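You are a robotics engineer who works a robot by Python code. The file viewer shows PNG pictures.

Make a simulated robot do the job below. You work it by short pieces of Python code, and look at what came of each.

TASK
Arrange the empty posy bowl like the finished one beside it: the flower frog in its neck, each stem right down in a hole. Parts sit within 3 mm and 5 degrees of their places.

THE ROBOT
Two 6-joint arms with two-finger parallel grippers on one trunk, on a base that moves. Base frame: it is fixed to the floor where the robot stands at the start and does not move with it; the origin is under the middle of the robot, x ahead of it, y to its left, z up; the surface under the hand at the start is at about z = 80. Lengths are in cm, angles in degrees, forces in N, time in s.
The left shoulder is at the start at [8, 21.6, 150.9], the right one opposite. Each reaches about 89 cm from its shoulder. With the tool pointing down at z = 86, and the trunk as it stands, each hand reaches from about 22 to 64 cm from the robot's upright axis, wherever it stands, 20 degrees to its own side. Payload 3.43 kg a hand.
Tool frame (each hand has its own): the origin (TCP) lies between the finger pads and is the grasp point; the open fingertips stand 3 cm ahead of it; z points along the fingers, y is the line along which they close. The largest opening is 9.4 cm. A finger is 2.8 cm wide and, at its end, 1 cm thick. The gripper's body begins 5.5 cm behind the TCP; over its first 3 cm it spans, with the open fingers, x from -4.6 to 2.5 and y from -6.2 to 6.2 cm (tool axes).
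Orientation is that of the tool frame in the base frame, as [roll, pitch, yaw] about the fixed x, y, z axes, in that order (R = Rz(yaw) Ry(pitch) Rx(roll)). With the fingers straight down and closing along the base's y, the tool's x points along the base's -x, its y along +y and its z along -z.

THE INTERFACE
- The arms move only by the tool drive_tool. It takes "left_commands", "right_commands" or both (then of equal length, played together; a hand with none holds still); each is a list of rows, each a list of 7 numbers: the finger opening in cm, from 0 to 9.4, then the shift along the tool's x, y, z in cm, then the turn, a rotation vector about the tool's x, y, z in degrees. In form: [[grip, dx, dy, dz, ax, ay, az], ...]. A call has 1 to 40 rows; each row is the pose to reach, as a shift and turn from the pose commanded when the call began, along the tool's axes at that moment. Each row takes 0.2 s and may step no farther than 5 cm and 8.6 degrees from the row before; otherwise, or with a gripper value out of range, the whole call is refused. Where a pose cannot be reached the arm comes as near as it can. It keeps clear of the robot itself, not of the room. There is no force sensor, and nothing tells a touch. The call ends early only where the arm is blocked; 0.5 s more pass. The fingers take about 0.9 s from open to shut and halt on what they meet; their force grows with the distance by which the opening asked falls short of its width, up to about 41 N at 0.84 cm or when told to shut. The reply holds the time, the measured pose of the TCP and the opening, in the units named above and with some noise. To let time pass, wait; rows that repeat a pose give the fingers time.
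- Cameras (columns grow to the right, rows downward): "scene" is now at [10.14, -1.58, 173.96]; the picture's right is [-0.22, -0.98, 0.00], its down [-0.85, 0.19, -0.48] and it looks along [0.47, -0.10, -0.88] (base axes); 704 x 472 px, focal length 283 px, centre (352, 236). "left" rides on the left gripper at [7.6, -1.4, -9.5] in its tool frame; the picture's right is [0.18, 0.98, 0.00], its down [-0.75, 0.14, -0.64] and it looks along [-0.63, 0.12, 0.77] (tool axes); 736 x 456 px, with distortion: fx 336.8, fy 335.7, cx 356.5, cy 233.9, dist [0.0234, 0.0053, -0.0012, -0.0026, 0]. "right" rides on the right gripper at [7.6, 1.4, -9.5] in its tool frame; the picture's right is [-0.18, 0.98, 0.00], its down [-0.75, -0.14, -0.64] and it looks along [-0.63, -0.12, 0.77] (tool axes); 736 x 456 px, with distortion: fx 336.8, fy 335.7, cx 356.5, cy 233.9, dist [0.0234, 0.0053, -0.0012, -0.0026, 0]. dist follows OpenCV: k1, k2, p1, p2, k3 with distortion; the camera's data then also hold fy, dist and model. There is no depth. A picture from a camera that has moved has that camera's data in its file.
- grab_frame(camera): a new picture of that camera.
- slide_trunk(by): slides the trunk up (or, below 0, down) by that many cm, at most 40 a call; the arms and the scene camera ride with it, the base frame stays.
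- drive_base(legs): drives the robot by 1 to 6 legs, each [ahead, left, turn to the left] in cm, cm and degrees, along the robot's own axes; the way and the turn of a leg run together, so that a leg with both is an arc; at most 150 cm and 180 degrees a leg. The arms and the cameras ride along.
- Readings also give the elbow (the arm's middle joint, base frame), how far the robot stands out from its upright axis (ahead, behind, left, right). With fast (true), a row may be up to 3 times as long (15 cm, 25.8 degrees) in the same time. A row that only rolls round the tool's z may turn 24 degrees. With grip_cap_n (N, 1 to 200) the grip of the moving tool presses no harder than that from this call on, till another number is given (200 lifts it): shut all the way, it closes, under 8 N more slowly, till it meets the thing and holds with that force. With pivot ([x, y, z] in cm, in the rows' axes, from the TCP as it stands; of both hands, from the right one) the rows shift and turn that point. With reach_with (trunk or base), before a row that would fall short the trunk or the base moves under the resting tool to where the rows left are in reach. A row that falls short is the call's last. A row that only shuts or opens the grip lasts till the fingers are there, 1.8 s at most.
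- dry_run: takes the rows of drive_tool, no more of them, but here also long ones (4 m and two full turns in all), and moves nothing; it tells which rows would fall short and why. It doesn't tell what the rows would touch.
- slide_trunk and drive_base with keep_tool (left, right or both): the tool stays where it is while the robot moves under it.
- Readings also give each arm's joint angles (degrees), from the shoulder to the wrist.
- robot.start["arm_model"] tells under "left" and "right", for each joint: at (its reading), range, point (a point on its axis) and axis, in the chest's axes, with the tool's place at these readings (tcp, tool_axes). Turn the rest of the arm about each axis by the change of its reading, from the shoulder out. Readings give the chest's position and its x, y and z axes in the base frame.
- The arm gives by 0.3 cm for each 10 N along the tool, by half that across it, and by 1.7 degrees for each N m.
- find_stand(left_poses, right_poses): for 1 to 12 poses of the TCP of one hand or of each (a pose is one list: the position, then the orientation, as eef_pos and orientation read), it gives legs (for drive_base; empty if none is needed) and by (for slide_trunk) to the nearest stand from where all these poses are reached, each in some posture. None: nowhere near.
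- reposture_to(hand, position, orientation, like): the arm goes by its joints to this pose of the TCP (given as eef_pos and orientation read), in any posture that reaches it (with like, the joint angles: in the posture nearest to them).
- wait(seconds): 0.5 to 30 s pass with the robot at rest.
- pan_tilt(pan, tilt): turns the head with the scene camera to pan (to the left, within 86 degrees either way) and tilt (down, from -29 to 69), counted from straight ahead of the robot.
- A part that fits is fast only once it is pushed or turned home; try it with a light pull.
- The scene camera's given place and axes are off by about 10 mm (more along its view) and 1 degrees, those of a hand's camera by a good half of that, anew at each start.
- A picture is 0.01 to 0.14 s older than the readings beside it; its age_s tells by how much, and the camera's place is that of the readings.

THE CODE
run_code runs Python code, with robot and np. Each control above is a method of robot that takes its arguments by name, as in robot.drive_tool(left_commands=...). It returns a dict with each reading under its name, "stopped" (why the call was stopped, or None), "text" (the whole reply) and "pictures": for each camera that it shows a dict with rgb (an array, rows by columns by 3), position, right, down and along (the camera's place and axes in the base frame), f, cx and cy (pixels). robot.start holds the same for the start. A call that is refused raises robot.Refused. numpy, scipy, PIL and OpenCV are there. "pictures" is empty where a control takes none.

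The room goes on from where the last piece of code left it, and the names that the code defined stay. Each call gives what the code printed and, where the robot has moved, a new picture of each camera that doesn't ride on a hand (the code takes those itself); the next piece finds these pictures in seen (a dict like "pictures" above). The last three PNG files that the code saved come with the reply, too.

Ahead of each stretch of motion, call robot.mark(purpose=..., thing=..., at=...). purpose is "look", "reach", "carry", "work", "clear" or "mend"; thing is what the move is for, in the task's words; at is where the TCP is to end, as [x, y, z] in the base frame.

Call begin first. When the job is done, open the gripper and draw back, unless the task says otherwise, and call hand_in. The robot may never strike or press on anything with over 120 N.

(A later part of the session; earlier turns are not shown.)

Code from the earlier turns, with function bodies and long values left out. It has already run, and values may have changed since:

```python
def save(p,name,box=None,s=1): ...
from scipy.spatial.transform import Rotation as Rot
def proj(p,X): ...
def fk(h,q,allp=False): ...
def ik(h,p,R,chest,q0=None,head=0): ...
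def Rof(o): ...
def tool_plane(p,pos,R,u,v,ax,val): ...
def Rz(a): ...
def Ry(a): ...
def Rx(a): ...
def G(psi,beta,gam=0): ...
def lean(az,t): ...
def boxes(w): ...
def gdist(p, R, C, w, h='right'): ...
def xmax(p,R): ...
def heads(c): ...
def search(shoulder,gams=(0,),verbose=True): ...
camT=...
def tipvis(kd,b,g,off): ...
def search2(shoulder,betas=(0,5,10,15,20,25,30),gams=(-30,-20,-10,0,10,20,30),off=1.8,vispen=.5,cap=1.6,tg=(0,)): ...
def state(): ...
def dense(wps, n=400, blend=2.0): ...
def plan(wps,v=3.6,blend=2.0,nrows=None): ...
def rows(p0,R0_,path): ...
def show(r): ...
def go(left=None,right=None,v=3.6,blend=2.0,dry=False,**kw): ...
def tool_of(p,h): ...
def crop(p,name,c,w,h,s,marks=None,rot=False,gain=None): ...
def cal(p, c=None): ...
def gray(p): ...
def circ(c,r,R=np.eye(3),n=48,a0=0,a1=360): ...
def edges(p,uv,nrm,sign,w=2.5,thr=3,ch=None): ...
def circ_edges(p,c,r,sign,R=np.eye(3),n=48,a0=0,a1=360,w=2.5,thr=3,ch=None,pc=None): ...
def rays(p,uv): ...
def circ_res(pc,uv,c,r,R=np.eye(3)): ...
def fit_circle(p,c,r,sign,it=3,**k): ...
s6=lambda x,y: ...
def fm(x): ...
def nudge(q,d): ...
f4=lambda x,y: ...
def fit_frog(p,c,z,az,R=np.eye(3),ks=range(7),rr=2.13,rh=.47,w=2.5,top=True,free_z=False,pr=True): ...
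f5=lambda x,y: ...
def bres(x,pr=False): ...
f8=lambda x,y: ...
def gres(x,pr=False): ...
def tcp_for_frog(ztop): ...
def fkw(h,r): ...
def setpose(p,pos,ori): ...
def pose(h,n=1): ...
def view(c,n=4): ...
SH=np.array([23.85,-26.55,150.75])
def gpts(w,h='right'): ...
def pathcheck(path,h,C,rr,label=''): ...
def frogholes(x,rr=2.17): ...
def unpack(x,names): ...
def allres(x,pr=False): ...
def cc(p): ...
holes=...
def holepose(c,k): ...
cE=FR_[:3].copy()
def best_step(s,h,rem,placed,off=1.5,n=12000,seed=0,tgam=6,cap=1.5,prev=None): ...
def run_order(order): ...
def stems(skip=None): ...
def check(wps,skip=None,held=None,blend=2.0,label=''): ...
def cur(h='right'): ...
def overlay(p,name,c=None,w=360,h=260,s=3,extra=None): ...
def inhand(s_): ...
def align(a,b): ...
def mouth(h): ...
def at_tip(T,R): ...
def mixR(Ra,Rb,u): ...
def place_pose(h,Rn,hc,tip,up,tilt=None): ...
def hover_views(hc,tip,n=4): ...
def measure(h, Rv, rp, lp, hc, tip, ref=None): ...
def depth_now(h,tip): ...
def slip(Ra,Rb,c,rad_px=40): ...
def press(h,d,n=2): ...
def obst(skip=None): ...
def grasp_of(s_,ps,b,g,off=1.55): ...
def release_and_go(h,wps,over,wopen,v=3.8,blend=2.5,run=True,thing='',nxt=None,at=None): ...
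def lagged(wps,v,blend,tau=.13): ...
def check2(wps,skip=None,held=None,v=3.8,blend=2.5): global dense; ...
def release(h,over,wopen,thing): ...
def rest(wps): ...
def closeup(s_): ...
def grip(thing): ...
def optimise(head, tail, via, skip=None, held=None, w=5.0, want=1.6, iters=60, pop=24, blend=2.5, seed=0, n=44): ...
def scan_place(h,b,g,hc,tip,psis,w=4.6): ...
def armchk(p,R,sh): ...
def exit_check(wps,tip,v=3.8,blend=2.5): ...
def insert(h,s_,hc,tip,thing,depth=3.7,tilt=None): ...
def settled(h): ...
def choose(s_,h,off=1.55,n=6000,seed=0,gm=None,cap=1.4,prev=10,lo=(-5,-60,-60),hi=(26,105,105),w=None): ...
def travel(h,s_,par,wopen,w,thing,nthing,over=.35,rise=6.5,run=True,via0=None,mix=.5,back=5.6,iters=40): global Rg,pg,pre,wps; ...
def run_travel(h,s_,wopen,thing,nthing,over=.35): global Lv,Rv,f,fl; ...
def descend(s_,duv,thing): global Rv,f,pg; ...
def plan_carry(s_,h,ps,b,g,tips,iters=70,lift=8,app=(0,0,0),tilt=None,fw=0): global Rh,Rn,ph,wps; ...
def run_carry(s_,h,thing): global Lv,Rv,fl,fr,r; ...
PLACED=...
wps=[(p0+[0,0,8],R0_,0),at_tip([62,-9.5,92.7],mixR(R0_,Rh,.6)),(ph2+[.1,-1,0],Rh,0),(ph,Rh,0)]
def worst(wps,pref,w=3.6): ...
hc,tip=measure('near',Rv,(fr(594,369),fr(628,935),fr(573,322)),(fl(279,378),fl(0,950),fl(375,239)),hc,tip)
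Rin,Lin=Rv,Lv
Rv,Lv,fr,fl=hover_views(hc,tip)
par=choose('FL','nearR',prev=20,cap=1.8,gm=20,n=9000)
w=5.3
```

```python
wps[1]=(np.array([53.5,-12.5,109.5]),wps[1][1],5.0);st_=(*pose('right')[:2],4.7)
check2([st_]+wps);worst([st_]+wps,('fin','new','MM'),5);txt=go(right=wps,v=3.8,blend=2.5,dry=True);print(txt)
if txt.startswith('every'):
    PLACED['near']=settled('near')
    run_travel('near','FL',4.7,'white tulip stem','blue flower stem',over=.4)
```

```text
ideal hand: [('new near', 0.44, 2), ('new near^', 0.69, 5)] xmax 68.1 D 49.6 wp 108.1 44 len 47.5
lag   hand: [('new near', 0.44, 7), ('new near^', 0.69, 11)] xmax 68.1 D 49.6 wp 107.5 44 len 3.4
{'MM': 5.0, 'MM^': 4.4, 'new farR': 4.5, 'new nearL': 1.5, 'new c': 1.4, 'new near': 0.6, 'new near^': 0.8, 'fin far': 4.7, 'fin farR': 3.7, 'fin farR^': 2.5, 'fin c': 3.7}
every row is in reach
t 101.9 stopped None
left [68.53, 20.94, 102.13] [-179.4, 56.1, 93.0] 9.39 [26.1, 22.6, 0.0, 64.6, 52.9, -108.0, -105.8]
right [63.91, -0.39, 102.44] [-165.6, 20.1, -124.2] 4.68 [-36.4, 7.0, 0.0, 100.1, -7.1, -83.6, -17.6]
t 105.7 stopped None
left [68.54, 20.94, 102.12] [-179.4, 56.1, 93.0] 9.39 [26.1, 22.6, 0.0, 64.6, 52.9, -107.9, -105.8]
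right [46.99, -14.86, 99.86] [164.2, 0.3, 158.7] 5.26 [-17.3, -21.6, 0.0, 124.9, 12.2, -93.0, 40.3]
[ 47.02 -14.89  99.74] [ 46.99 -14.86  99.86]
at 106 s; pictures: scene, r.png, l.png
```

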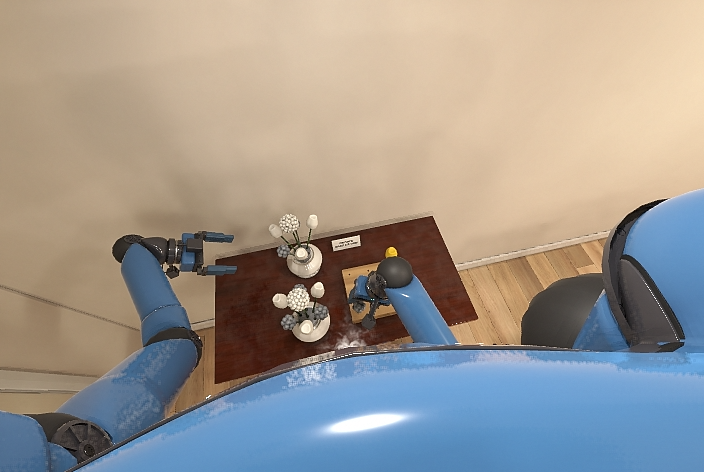

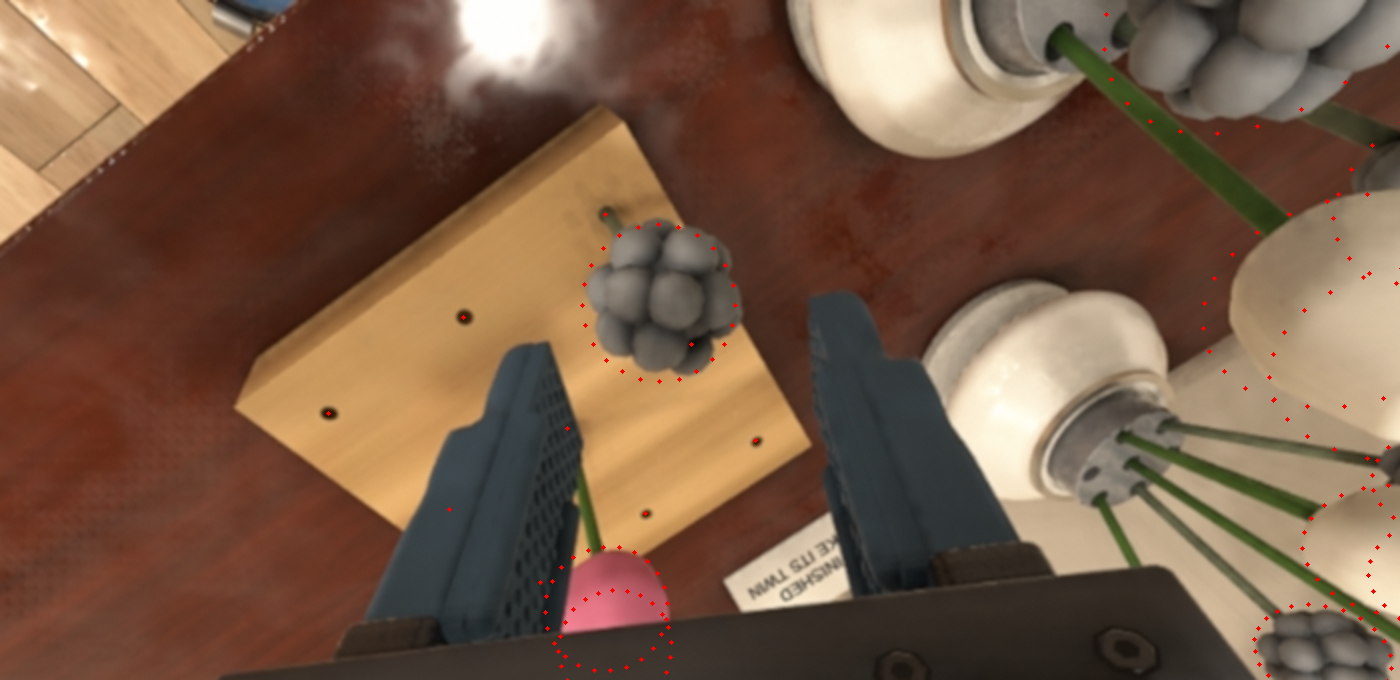

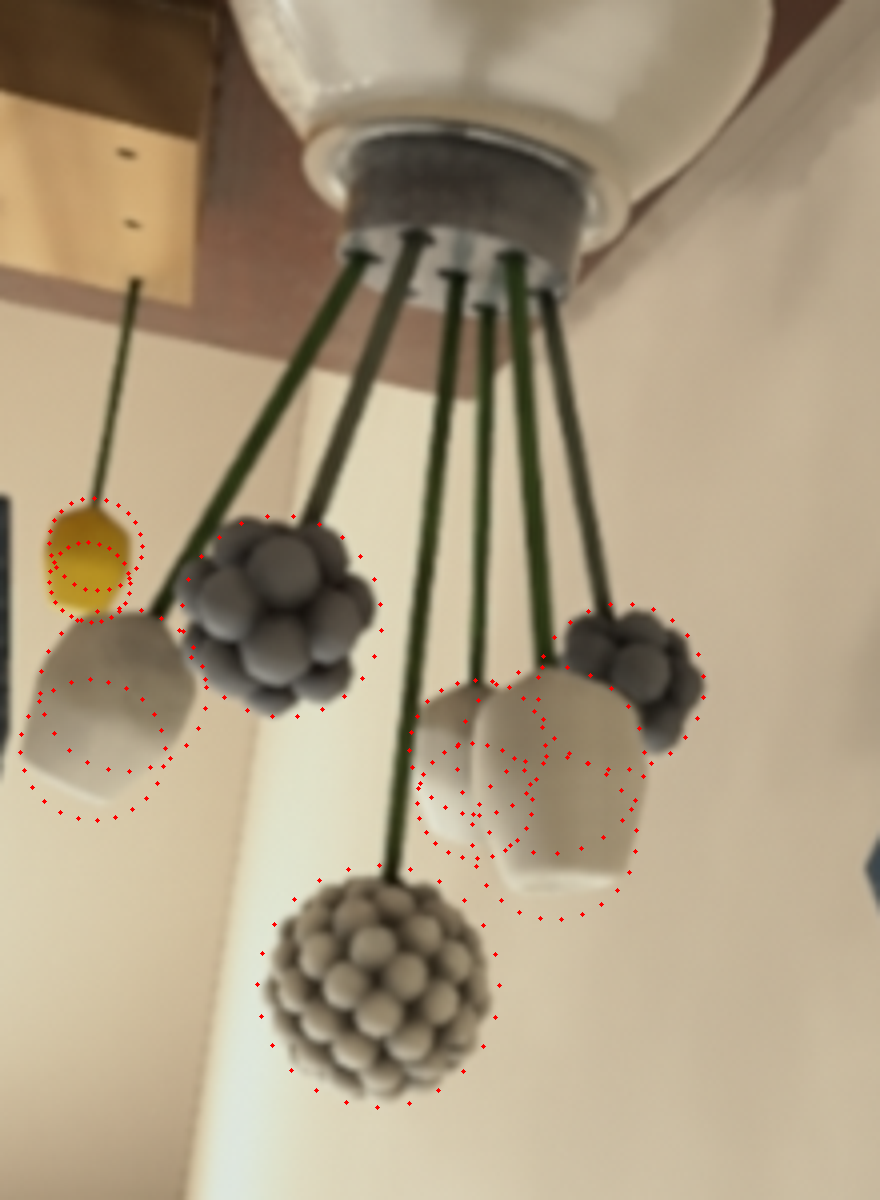

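```python
descend('FL',(2,-2.5),'blue flower stem')
```

```text
hand: [('MM^', 2.82, 79), ('MM', 3.61, 79)] xmax 52.8 D 42.9 wp 93.4 0 len 5.3
t 107.0 stopped None
left [68.55, 20.94, 102.11] [-179.4, 56.1, 93.0] 9.39 [26.1, 22.6, 0.0, 64.6, 52.9, -107.9, -105.8]
right [47.19, -14.1, 94.51] [163.9, 0.1, 159.2] 5.26 [-18.9, -21.0, 0.0, 115.1, 12.3, -83.8, 39.4]
[ 47.25 -14.06  94.61] [ 47.19 -14.1   94.51]
at 107 s; pictures: scene, r.png
```

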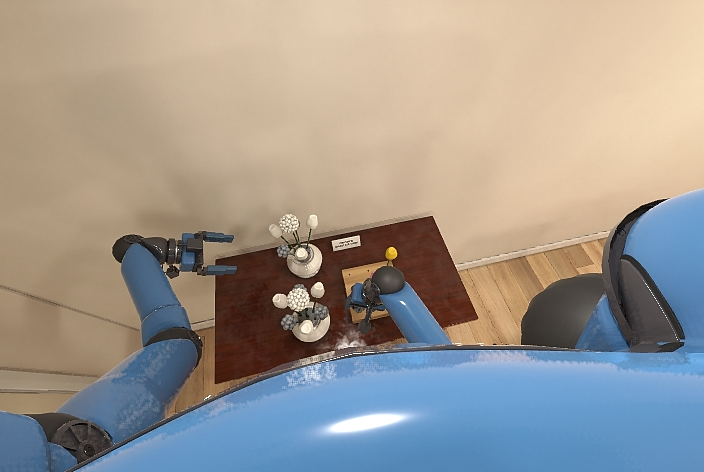

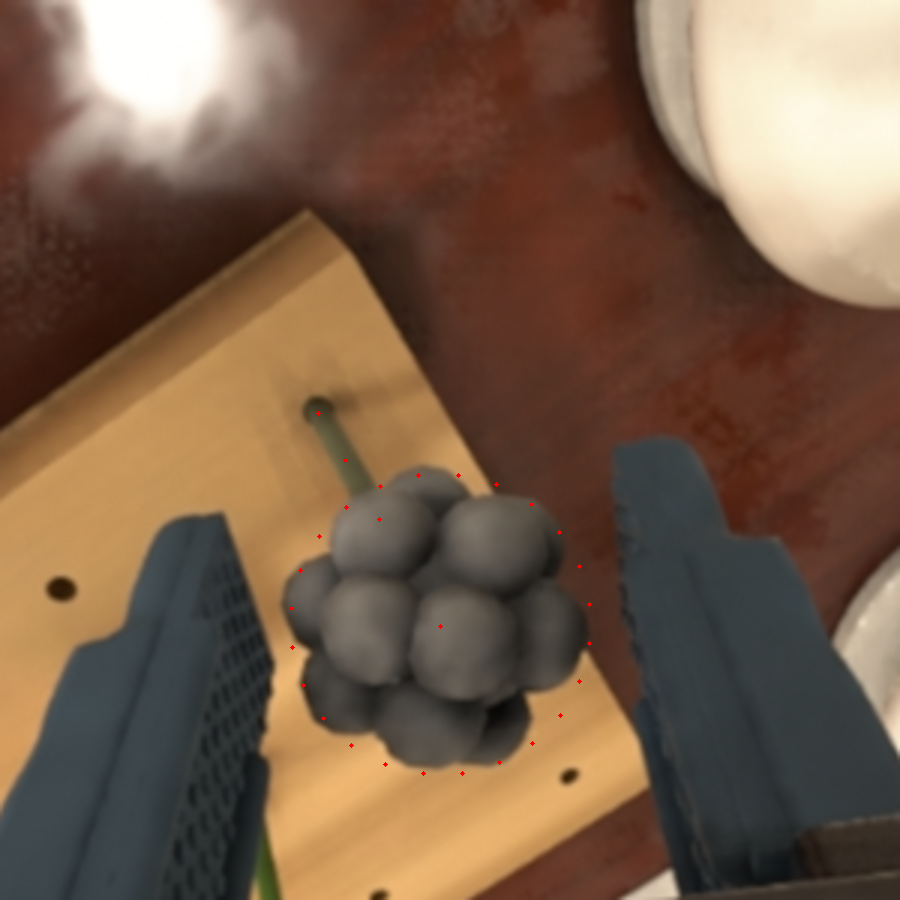

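```python
DEP=3.6
grip('blue flower stem')
Rg0,f=closeup('FL')
hc,tip=inhand('FL');print(hc,tip);p0,R0_,_=pose('right')
scan_place('nearR',0,16,hc,tip,range(-49,0,6),w=5.0)
```

```text
t 108.8 stopped None
left [68.55, 20.94, 102.11] [-179.4, 56.1, 93.0] 9.39 [26.1, 22.6, 0.0, 64.6, 52.9, -107.9, -105.8]
right [47.33, -14.17, 94.61] [163.9, 0.0, 159.2] 3.81 [-18.9, -20.8, 0.0, 115.0, 12.3, -83.9, 39.4]
[0.11 0.07 1.57] [-0.33 -3.35 13.69]
-49 clear 0.57 new farR xmax [72.2 71.9 71.7 71.4] D 51.4 wp 83.1
-43 clear 0.85 new farR xmax [72.3 72.1 71.8 71.6] D 51.7 wp 84.0
-37 clear 1.13 new farR xmax [72.4 72.1 71.9 71.6] D 52.0 wp 85.2
-31 clear 1.4 new farR xmax [72.4 72.2 71.9 71.7] D 52.4 wp 86.4
-25 clear 1.6 new c xmax [72.4 72.1 71.9 71.6] D 52.8 wp 87.8
-19 clear 1.48 new c xmax [72.3 72.  71.8 71.5] D 53.2 wp 89.2
-13 clear 1.28 new near xmax [72.1 71.8 71.6 71.3] D 53.6 wp 90.7
-7 clear 0.91 new near xmax [71.9 71.6 71.4 71.1] D 54.0 wp 92.3
-1 clear 0.58 new near xmax [71.9 71.7 71.4 71.2] D 54.4 wp 93.8
at 109 s; pictures: scene, r.png
```

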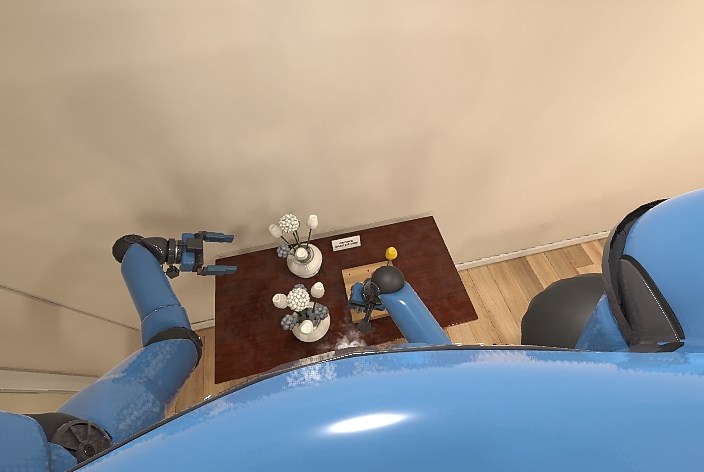

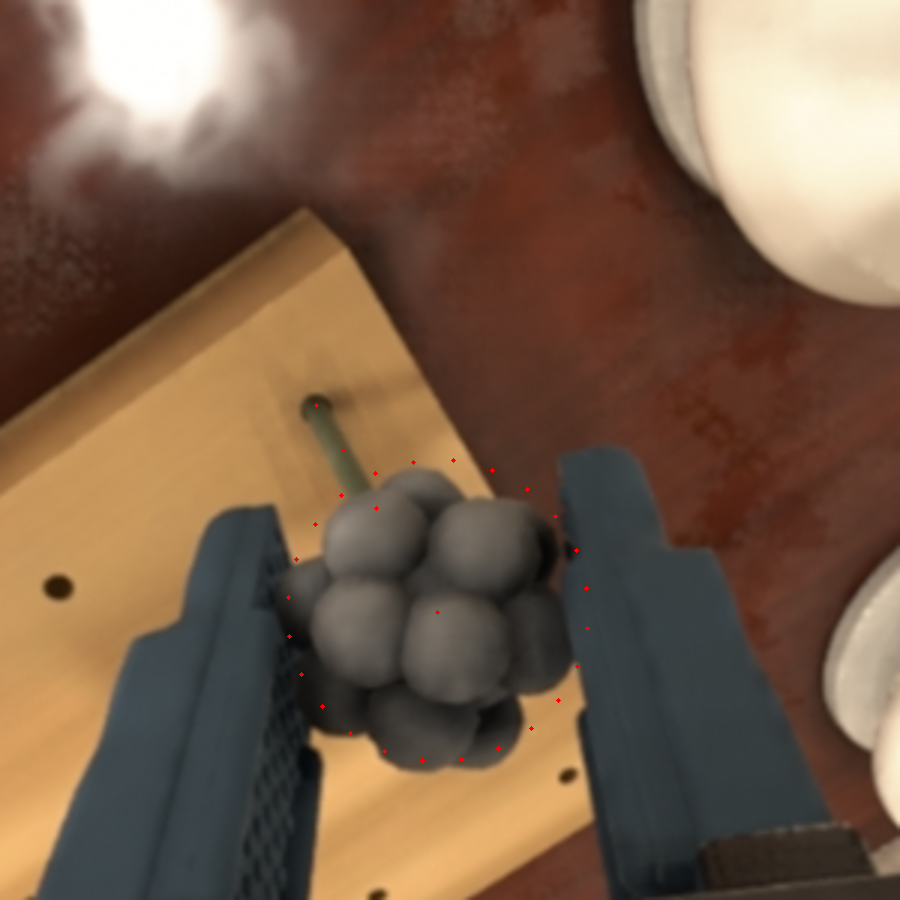

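```python
Rn=lean(*holes['nearR'][:2])@G(-24,0,16);ph,Rh=place_pose('nearR',Rn,hc,tip,2.0);ph2,_=place_pose('nearR',Rn,hc,tip,3.2)
wps=[(p0+[0,0,8],R0_,0),at_tip([60,-10,93.3],mixR(R0_,Rh,.7)),(ph2+[-.3,-.7,0],Rh,0),(ph,Rh,0)]
check2([cur()]+wps,'FL',(hc,tip,2.0));print(go(right=wps,v=3.8,blend=2.5,dry=True),exit_check([cur()]+wps,tip));print([a[0].round(1) for a in wps])
worst([cur()]+wps,('fin','new','MM'),3.9)
pf,Rf=place_pose('nearR',Rn,hc,tip,-3.7);nm,C,rr=obst('FL');d=np.min([gdist((ph+(pf-ph)*u)[None],Rf[None],C,5.0)[0]-rr for u in np.linspace(0,1,6)],0);print({n:round(float(x),1) for n,x in zip(nm,d) if x<5})
```

```text
ideal hand: [('new c', 2.08, 79), ('MM^', 2.72, 0)] xmax 71.6 D 48.8 wp 100.2 42 len 31.0
   flower: [('new farR^', 3.23, 79), ('new near^', 3.23, 79)] stem new near 2.15 79 tip over bowl 0.52 0
lag   hand: [('new c', 2.1, 64), ('MM^', 2.72, 0)] xmax 71.6 D 48.8 wp 100.1 31 len 2.6
   flower: [('new near^', 3.25, 64), ('new farR^', 3.26, 64)] stem new near 2.16 64 tip over bowl 0.52 0
every row is in reach [np.float64(0.02), np.float64(0.06)]
[array([ 47.3, -14.2, 102.6]), array([ 58.4, -13.3, 106.9]), array([ 66.3,  -8. , 106.4]), array([ 66.8,  -7. , 105.2])]
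{'MM': 3.5, 'MM^': 2.7, 'new farR': 3.1, 'new farR^': 3.0, 'new c': 2.2, 'new near': 3.1, 'new near^': 3.0, 'fin farR': 4.6, 'fin farR^': 4.2}
{'new far': 3.2, 'new farR': 1.6, 'new farR^': 2.2, 'new nearL': 3.1, 'new c': 1.6, 'new near': 1.8, 'new near^': 2.4}
at 109 s; pictures: scene
```

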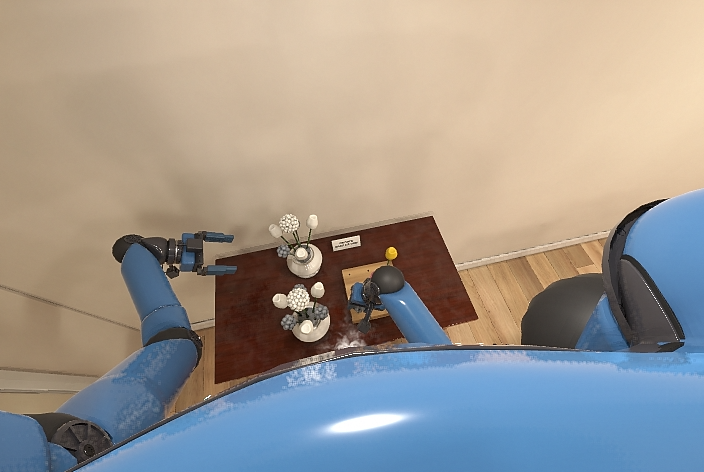

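```python
run_carry('FL','nearR','blue flower stem')
```

```text
t 111.4 stopped None
left [68.53, 20.94, 102.12] [-179.4, 56.1, 93.0] 9.39 [26.1, 22.6, 0.0, 64.6, 52.9, -107.9, -105.8]
right [66.7, -6.76, 105.29] [146.0, -0.8, 156.5] 3.81 [-13.4, 7.2, 0.0, 101.8, 27.2, -87.7, 41.1]
[58.8, 37.1, 48.9, 35.6] [ 66.78  -7.   105.24]
at 111 s; pictures: scene, r.png, l.png
```

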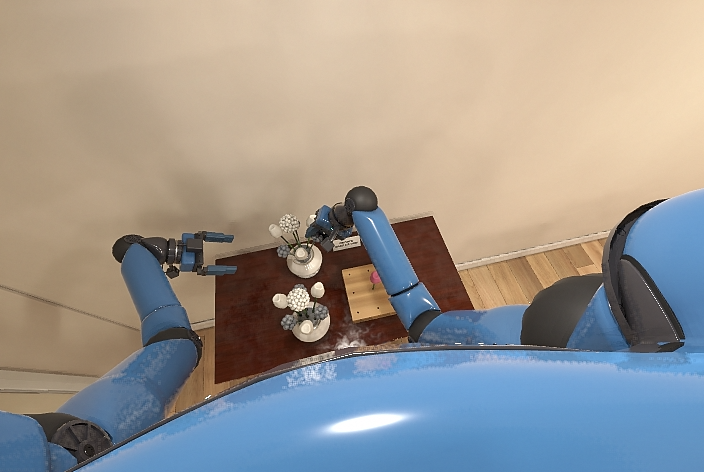

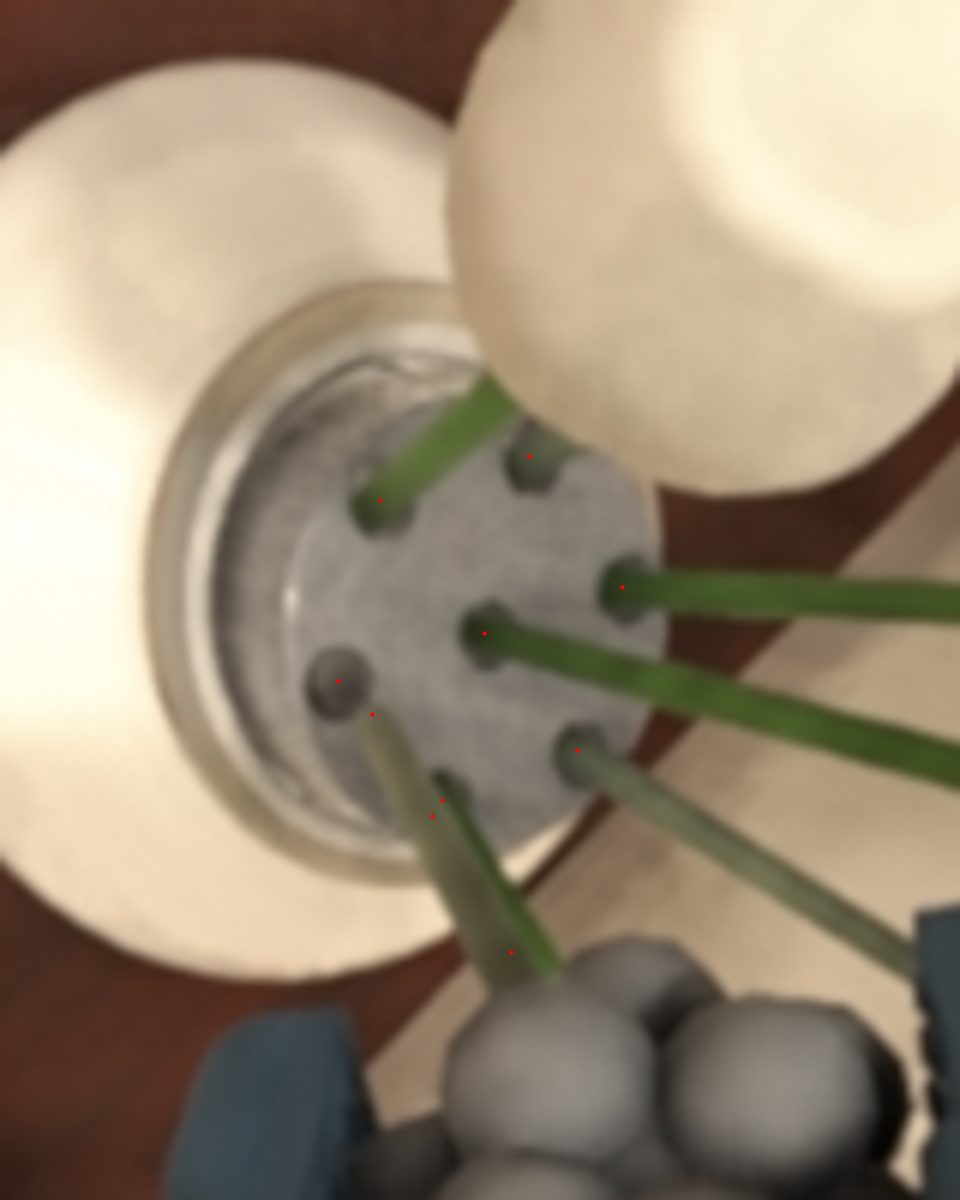

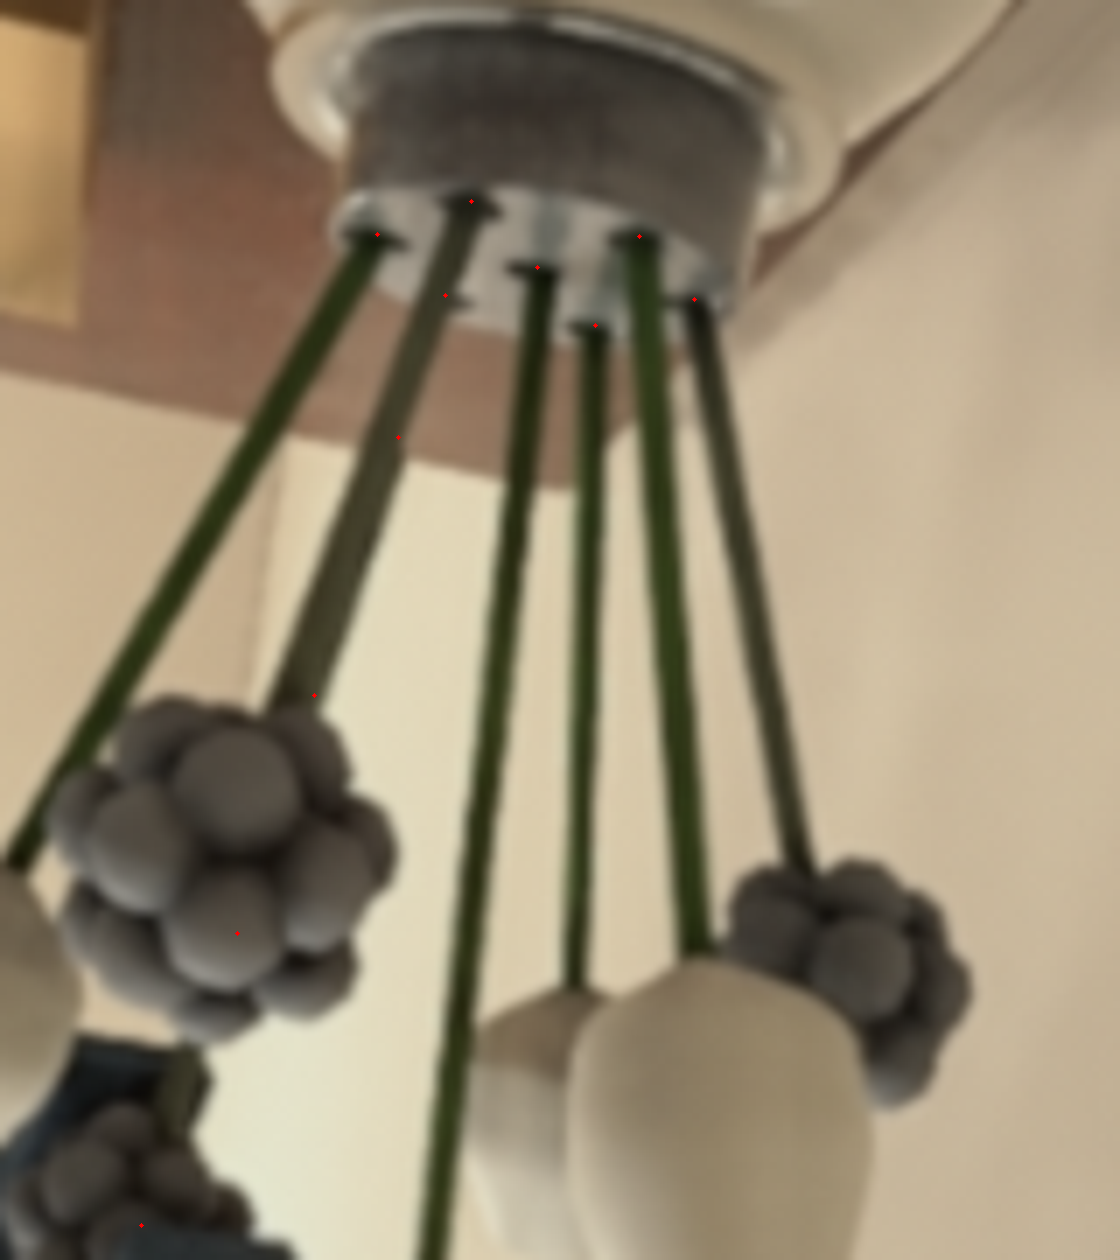

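```python
h2m,t2m=measure('nearR',Rv,(fr(373,718),fr(512,975),fr(339,684)),(fl(393,452),fl(182,1090),fl(443,299)),hc,tip)
assert np.linalg.norm(t2m-tip)<.4 and np.linalg.norm(h2m-hc)<.5
hc,tip=h2m,t2m
Rin,Lin=Rv,Lv
r=insert('nearR','FL',hc,tip,'blue flower stem',depth=3.7)
Rv,Lv,fr,fl=hover_views(hc,tip);print('slip',slip(Rin,Rv,proj(camT,hc)[0],28),'bowl',slip(Lin,Lv,fl(540,120),24))
```

```text
shift [-0.21 -0.42]
  shift [ 0.28 -0.59]
tip [68.78 -2.33 91.99] gap [0.02 0.02] cond 0.97 len 12.68 tip in hand [-0.33 -3.38 13.76] was [-0.33 -3.35 13.69] head [ 0.12 -0.07  1.53] was [0.11 0.07 1.57]
 hand: [('new farR', 1.59, 79), ('new near', 1.8, 79)] xmax 72.5 D 53.1 wp 88.0 0 len 5.6
   flower: [('new farR', 1.98, 57), ('new near', 1.98, 57)] stem new c 1.5 77 tip over bowl -3.51 79
t 113.3 stopped None
left [68.53, 20.85, 102.23] [-179.5, 56.0, 92.8] 9.39 [26.1, 22.6, 0.0, 64.6, 52.9, -107.9, -105.9]
right [67.62, -5.47, 100.13] [145.9, -1.2, 156.6] 3.81 [-15.0, 8.4, 0.0, 90.9, 27.4, -78.7, 38.2]
[58.7, 37.1, 48.9, 35.6] [[1.0, -0.001, 0.0008], [0.001, 1.0, 0.0004], [-0.0008, -0.0004, 1.0]] depth (np.float64(-3.47), array([ 0.01, -0.03, -0.01]))
slip (array([-0.55,  0.35]), 0.97) bowl (array([ 1.05, -0.55]), 0.99)
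at 113 s; pictures: scene, r.png, l.png
```

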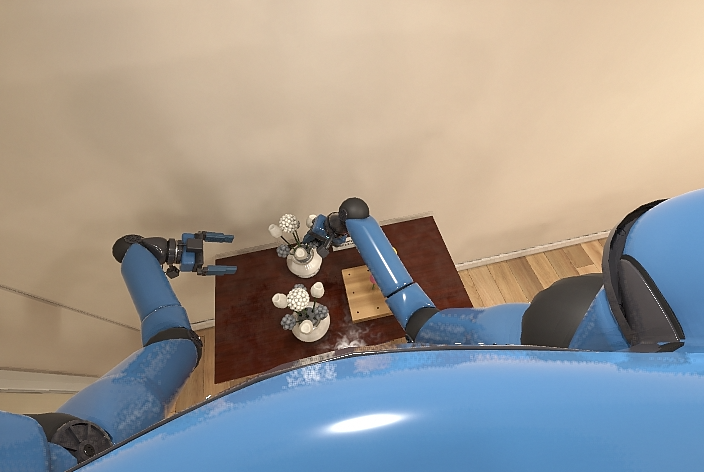

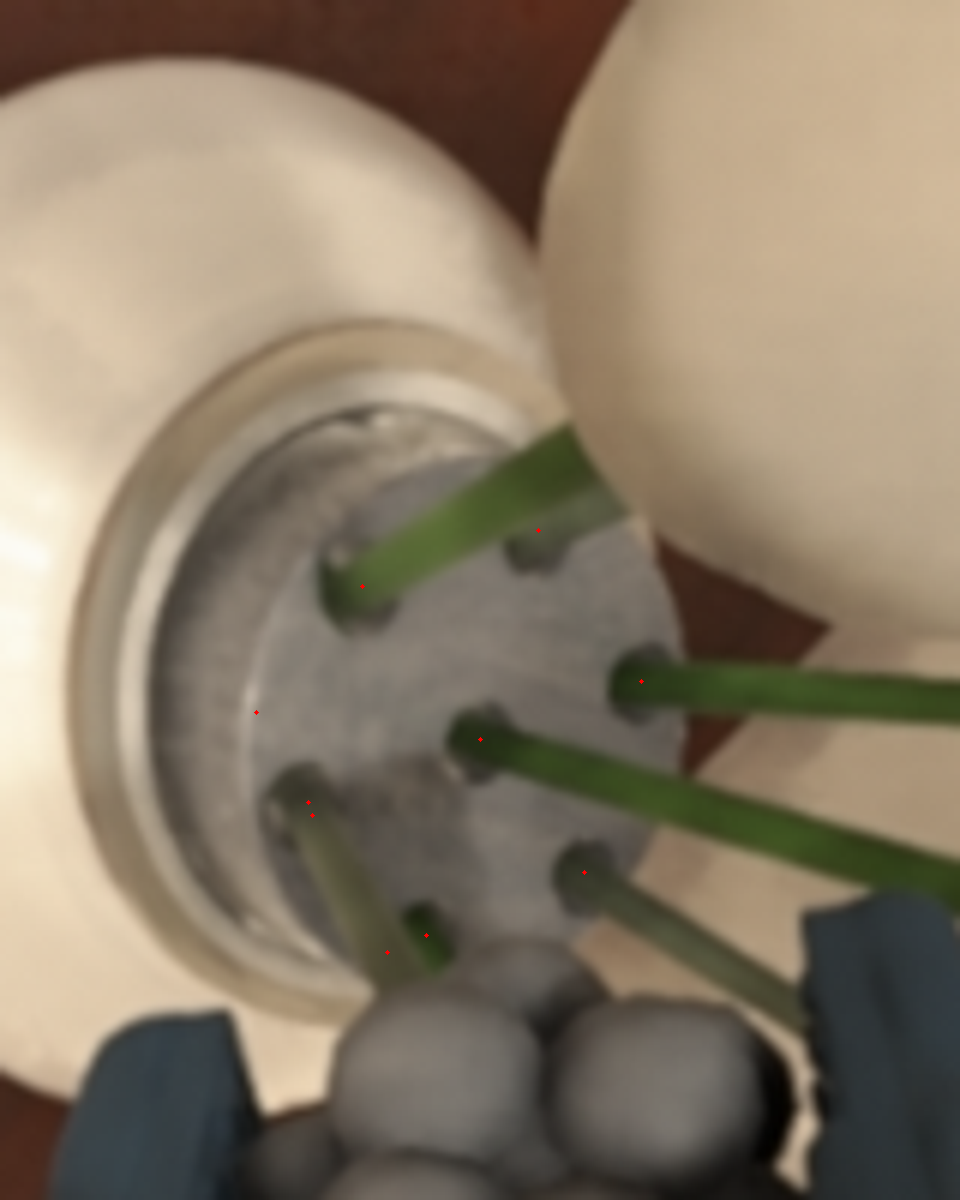

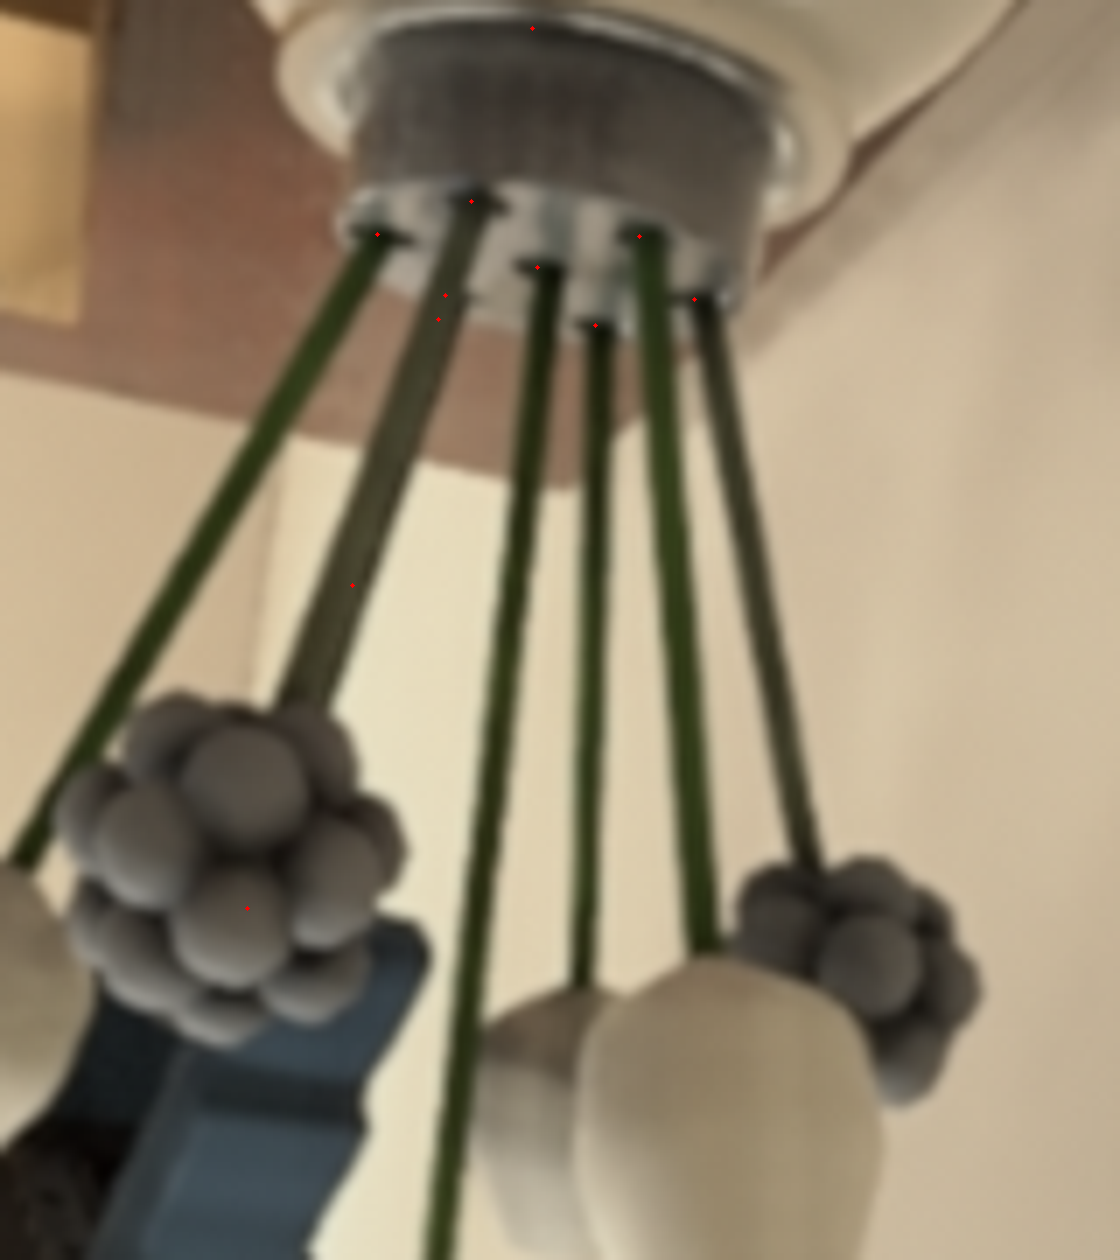

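```python
p0,R0_,_=pose('right');PLACED['nearR']=p0+R0_@hc
pe,Re=np.array([61,-21,110.]),Rz(25)@R0_
wps=[(p0-7.5*R0_[:,2],R0_,5.1),(p0-11*R0_[:,2]+[-1,-1.5,-.5],Rz(6)@R0_,6.5),(pe,Re,9.4)]
check2([(p0,R0_,5.1)]+wps);worst([(p0,R0_,5.1)]+wps,('fin','new','MM','BR'),5.1);print(go(right=wps,v=3.8,blend=2.5,dry=True))
print(proj(camT,(np.r_[list(PLACED.values()),[cE]]-pe)@Re).round(0),p0-7.5*R0_[:,2])
```

```text
ideal hand: [('new nearR', 0.48, 1), ('new farR', 1.59, 0)] xmax 72.5 D 52.9 wp 119.6 79 len 21.4
lag   hand: [('new nearR', 0.48, 1), ('new farR', 1.59, 0)] xmax 72.5 D 52.9 wp 119.5 49 len 2.0
{'new far': 3.2, 'new farR': 1.6, 'new farR^': 2.2, 'new nearL': 3.2, 'new c': 2.5, 'new near': 1.9, 'new near^': 2.5, 'new nearR': 0.5}
right hand would fall short: row 7, 8 (row 7: joint 5 at its end (1 is at the shoulder); short by 1.0 cm and 2.0 degrees; no clear posture reaches the last pose from here; it does with the base -10.0 cm ahead and 0.0 to the left; it does with the tool turned by [11.0, -9.0, -6.0] degrees about the base axes; with reach_with the robot looks for a place from which the rows are in reach)
[[485. 203.]
 [466. 219.]
 [541. 168.]
 [521. 112.]
 [570. 190.]
 [513.  96.]
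 [451. 154.]
 [424. 137.]] [ 66.07  -9.38 106.34]
at 113 s; pictures: scene
```

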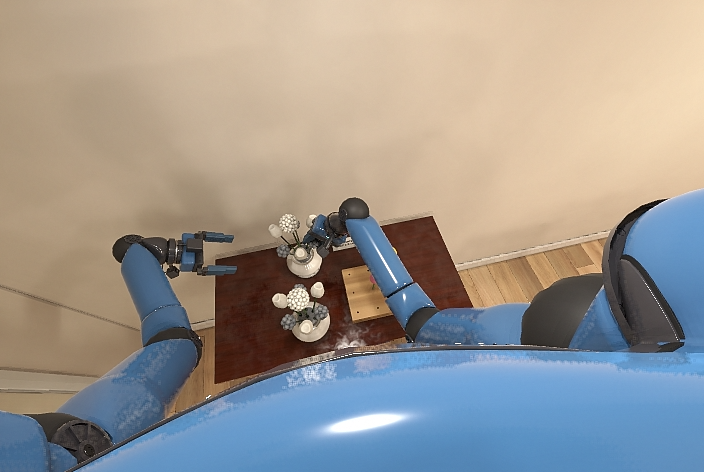

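```python
res=[];T=np.r_[list(PLACED.values()),[cE]];rng=np.random.default_rng(1)
for i in range(20000):
    pe=rng.uniform([56,-24,106],[68,-16,114]);rv=rng.normal(size=3)*14;Re=Rot.from_rotvec(rv,degrees=True).as_matrix()@R0_
    D,wp=armchk(pe,Re,SH)
    if wp>108: continue
    uv=proj(camT,(T-pe)@Re)
    if uv[:,0].min()<290 or uv[:,0].max()>455 or uv[:,1].min()<35 or uv[:,1].max()>260: continue
    res.append((np.linalg.norm(rv)+np.linalg.norm(pe-p0),*pe,*rv,wp))
res.sort();print(np.array(res[:3]).round(1))
pe=np.array(res[0][1:4]);Re=Rot.from_rotvec(res[0][4:7],degrees=True).as_matrix()@R0_
wps=[(p0-7.5*R0_[:,2],R0_,5.1),(pe,Re,9.4)]
check2([(p0,R0_,5.1)]+wps);worst([(p0,R0_,5.1)]+wps,('fin','new','MM','BR'),5.1);print(go(right=wps,v=3.8,blend=2.5,dry=True))
```

```text
[[ 39.7  57.6 -16.5 112.2  14.8 -13.6   4.   94.2]
 [ 40.3  64.4 -16.5 113.1  22.1   5.5   3.4 105.9]
 [ 41.5  58.2 -17.2 112.7  20.8  -2.7   6.2 104.9]]
ideal hand: [('new nearR', 0.48, 2), ('new farR', 1.59, 0)] xmax 72.5 D 52.9 wp 94.2 79 len 20.1
lag   hand: [('new nearR', 0.48, 1), ('new farR', 1.59, 0)] xmax 72.5 D 52.9 wp 94.2 49 len 2.0
{'new far': 3.2, 'new farR': 1.6, 'new farR^': 2.2, 'new nearL': 3.2, 'new c': 2.5, 'new near': 1.9, 'new near^': 2.5, 'new nearR': 0.5}
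every row is in reach
at 113 s; pictures: scene
```

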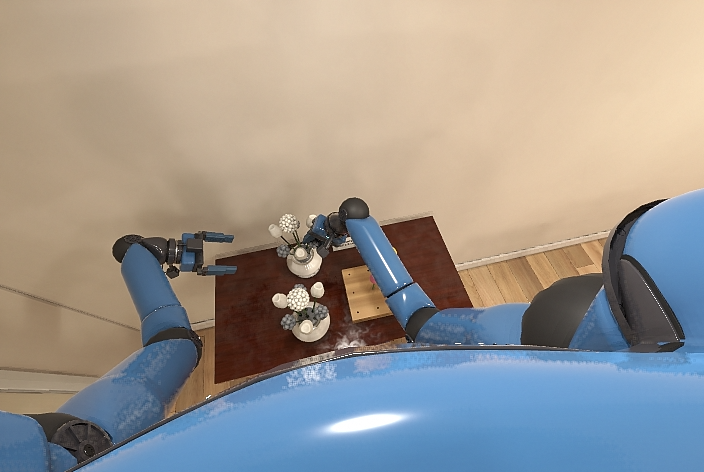

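```python
pe2=pe-4*Re[:,2]+[0,0,-1.5];wps=[(p0-7.5*R0_[:,2],R0_,5.1),(pe2,Re,9.4)]
check2([(p0,R0_,5.1)]+wps);txt=go(right=wps,v=3.8,blend=2.5,dry=True);print(txt);assert txt.startswith('every')
release('nearR',.35,5.1,'blue flower stem')
robot.mark(purpose='clear',thing='posy bowl',at=list(pe2))
r=go(right=wps,v=3.8,blend=2.5)
PLACED['nearR']=settled('nearR')
RE=view('right',8);LE=view('left',8);SE=view('scene',12)
save(RE,'r.png',None,2);save(LE,'l.png',(0,0,480,330),3);fse=crop(SE,'s.png',(335,278),170,150,7)
```

```text
ideal hand: [('new nearR', 0.48, 1), ('new farR', 1.59, 0)] xmax 72.5 D 52.9 wp 100.0 79 len 23.1
lag   hand: [('new nearR', 0.48, 6), ('new farR', 1.59, 0)] xmax 72.5 D 52.9 wp 99.9 54 len 2.2
every row is in reach
t 114.2 stopped None
left [68.57, 21.07, 102.12] [-179.4, 56.1, 92.8] 9.39 [26.1, 22.6, 0.0, 64.6, 52.9, -107.9, -105.8]
right [67.62, -5.42, 100.16] [145.8, -1.2, 156.6] 5.11 [-14.9, 8.2, 0.0, 91.5, 27.4, -79.0, 38.3]
t 116.4 stopped None
left [68.58, 21.07, 102.1] [-179.4, 56.1, 92.8] 9.39 [26.1, 22.6, 0.0, 64.6, 52.9, -107.9, -105.8]
right [56.13, -19.33, 113.34] [127.6, 6.0, 159.6] 9.22 [16.7, -11.4, 0.0, 128.5, 53.2, -100.0, 18.7]
at 116 s; pictures: scene, r.png, l.png, s.png
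```

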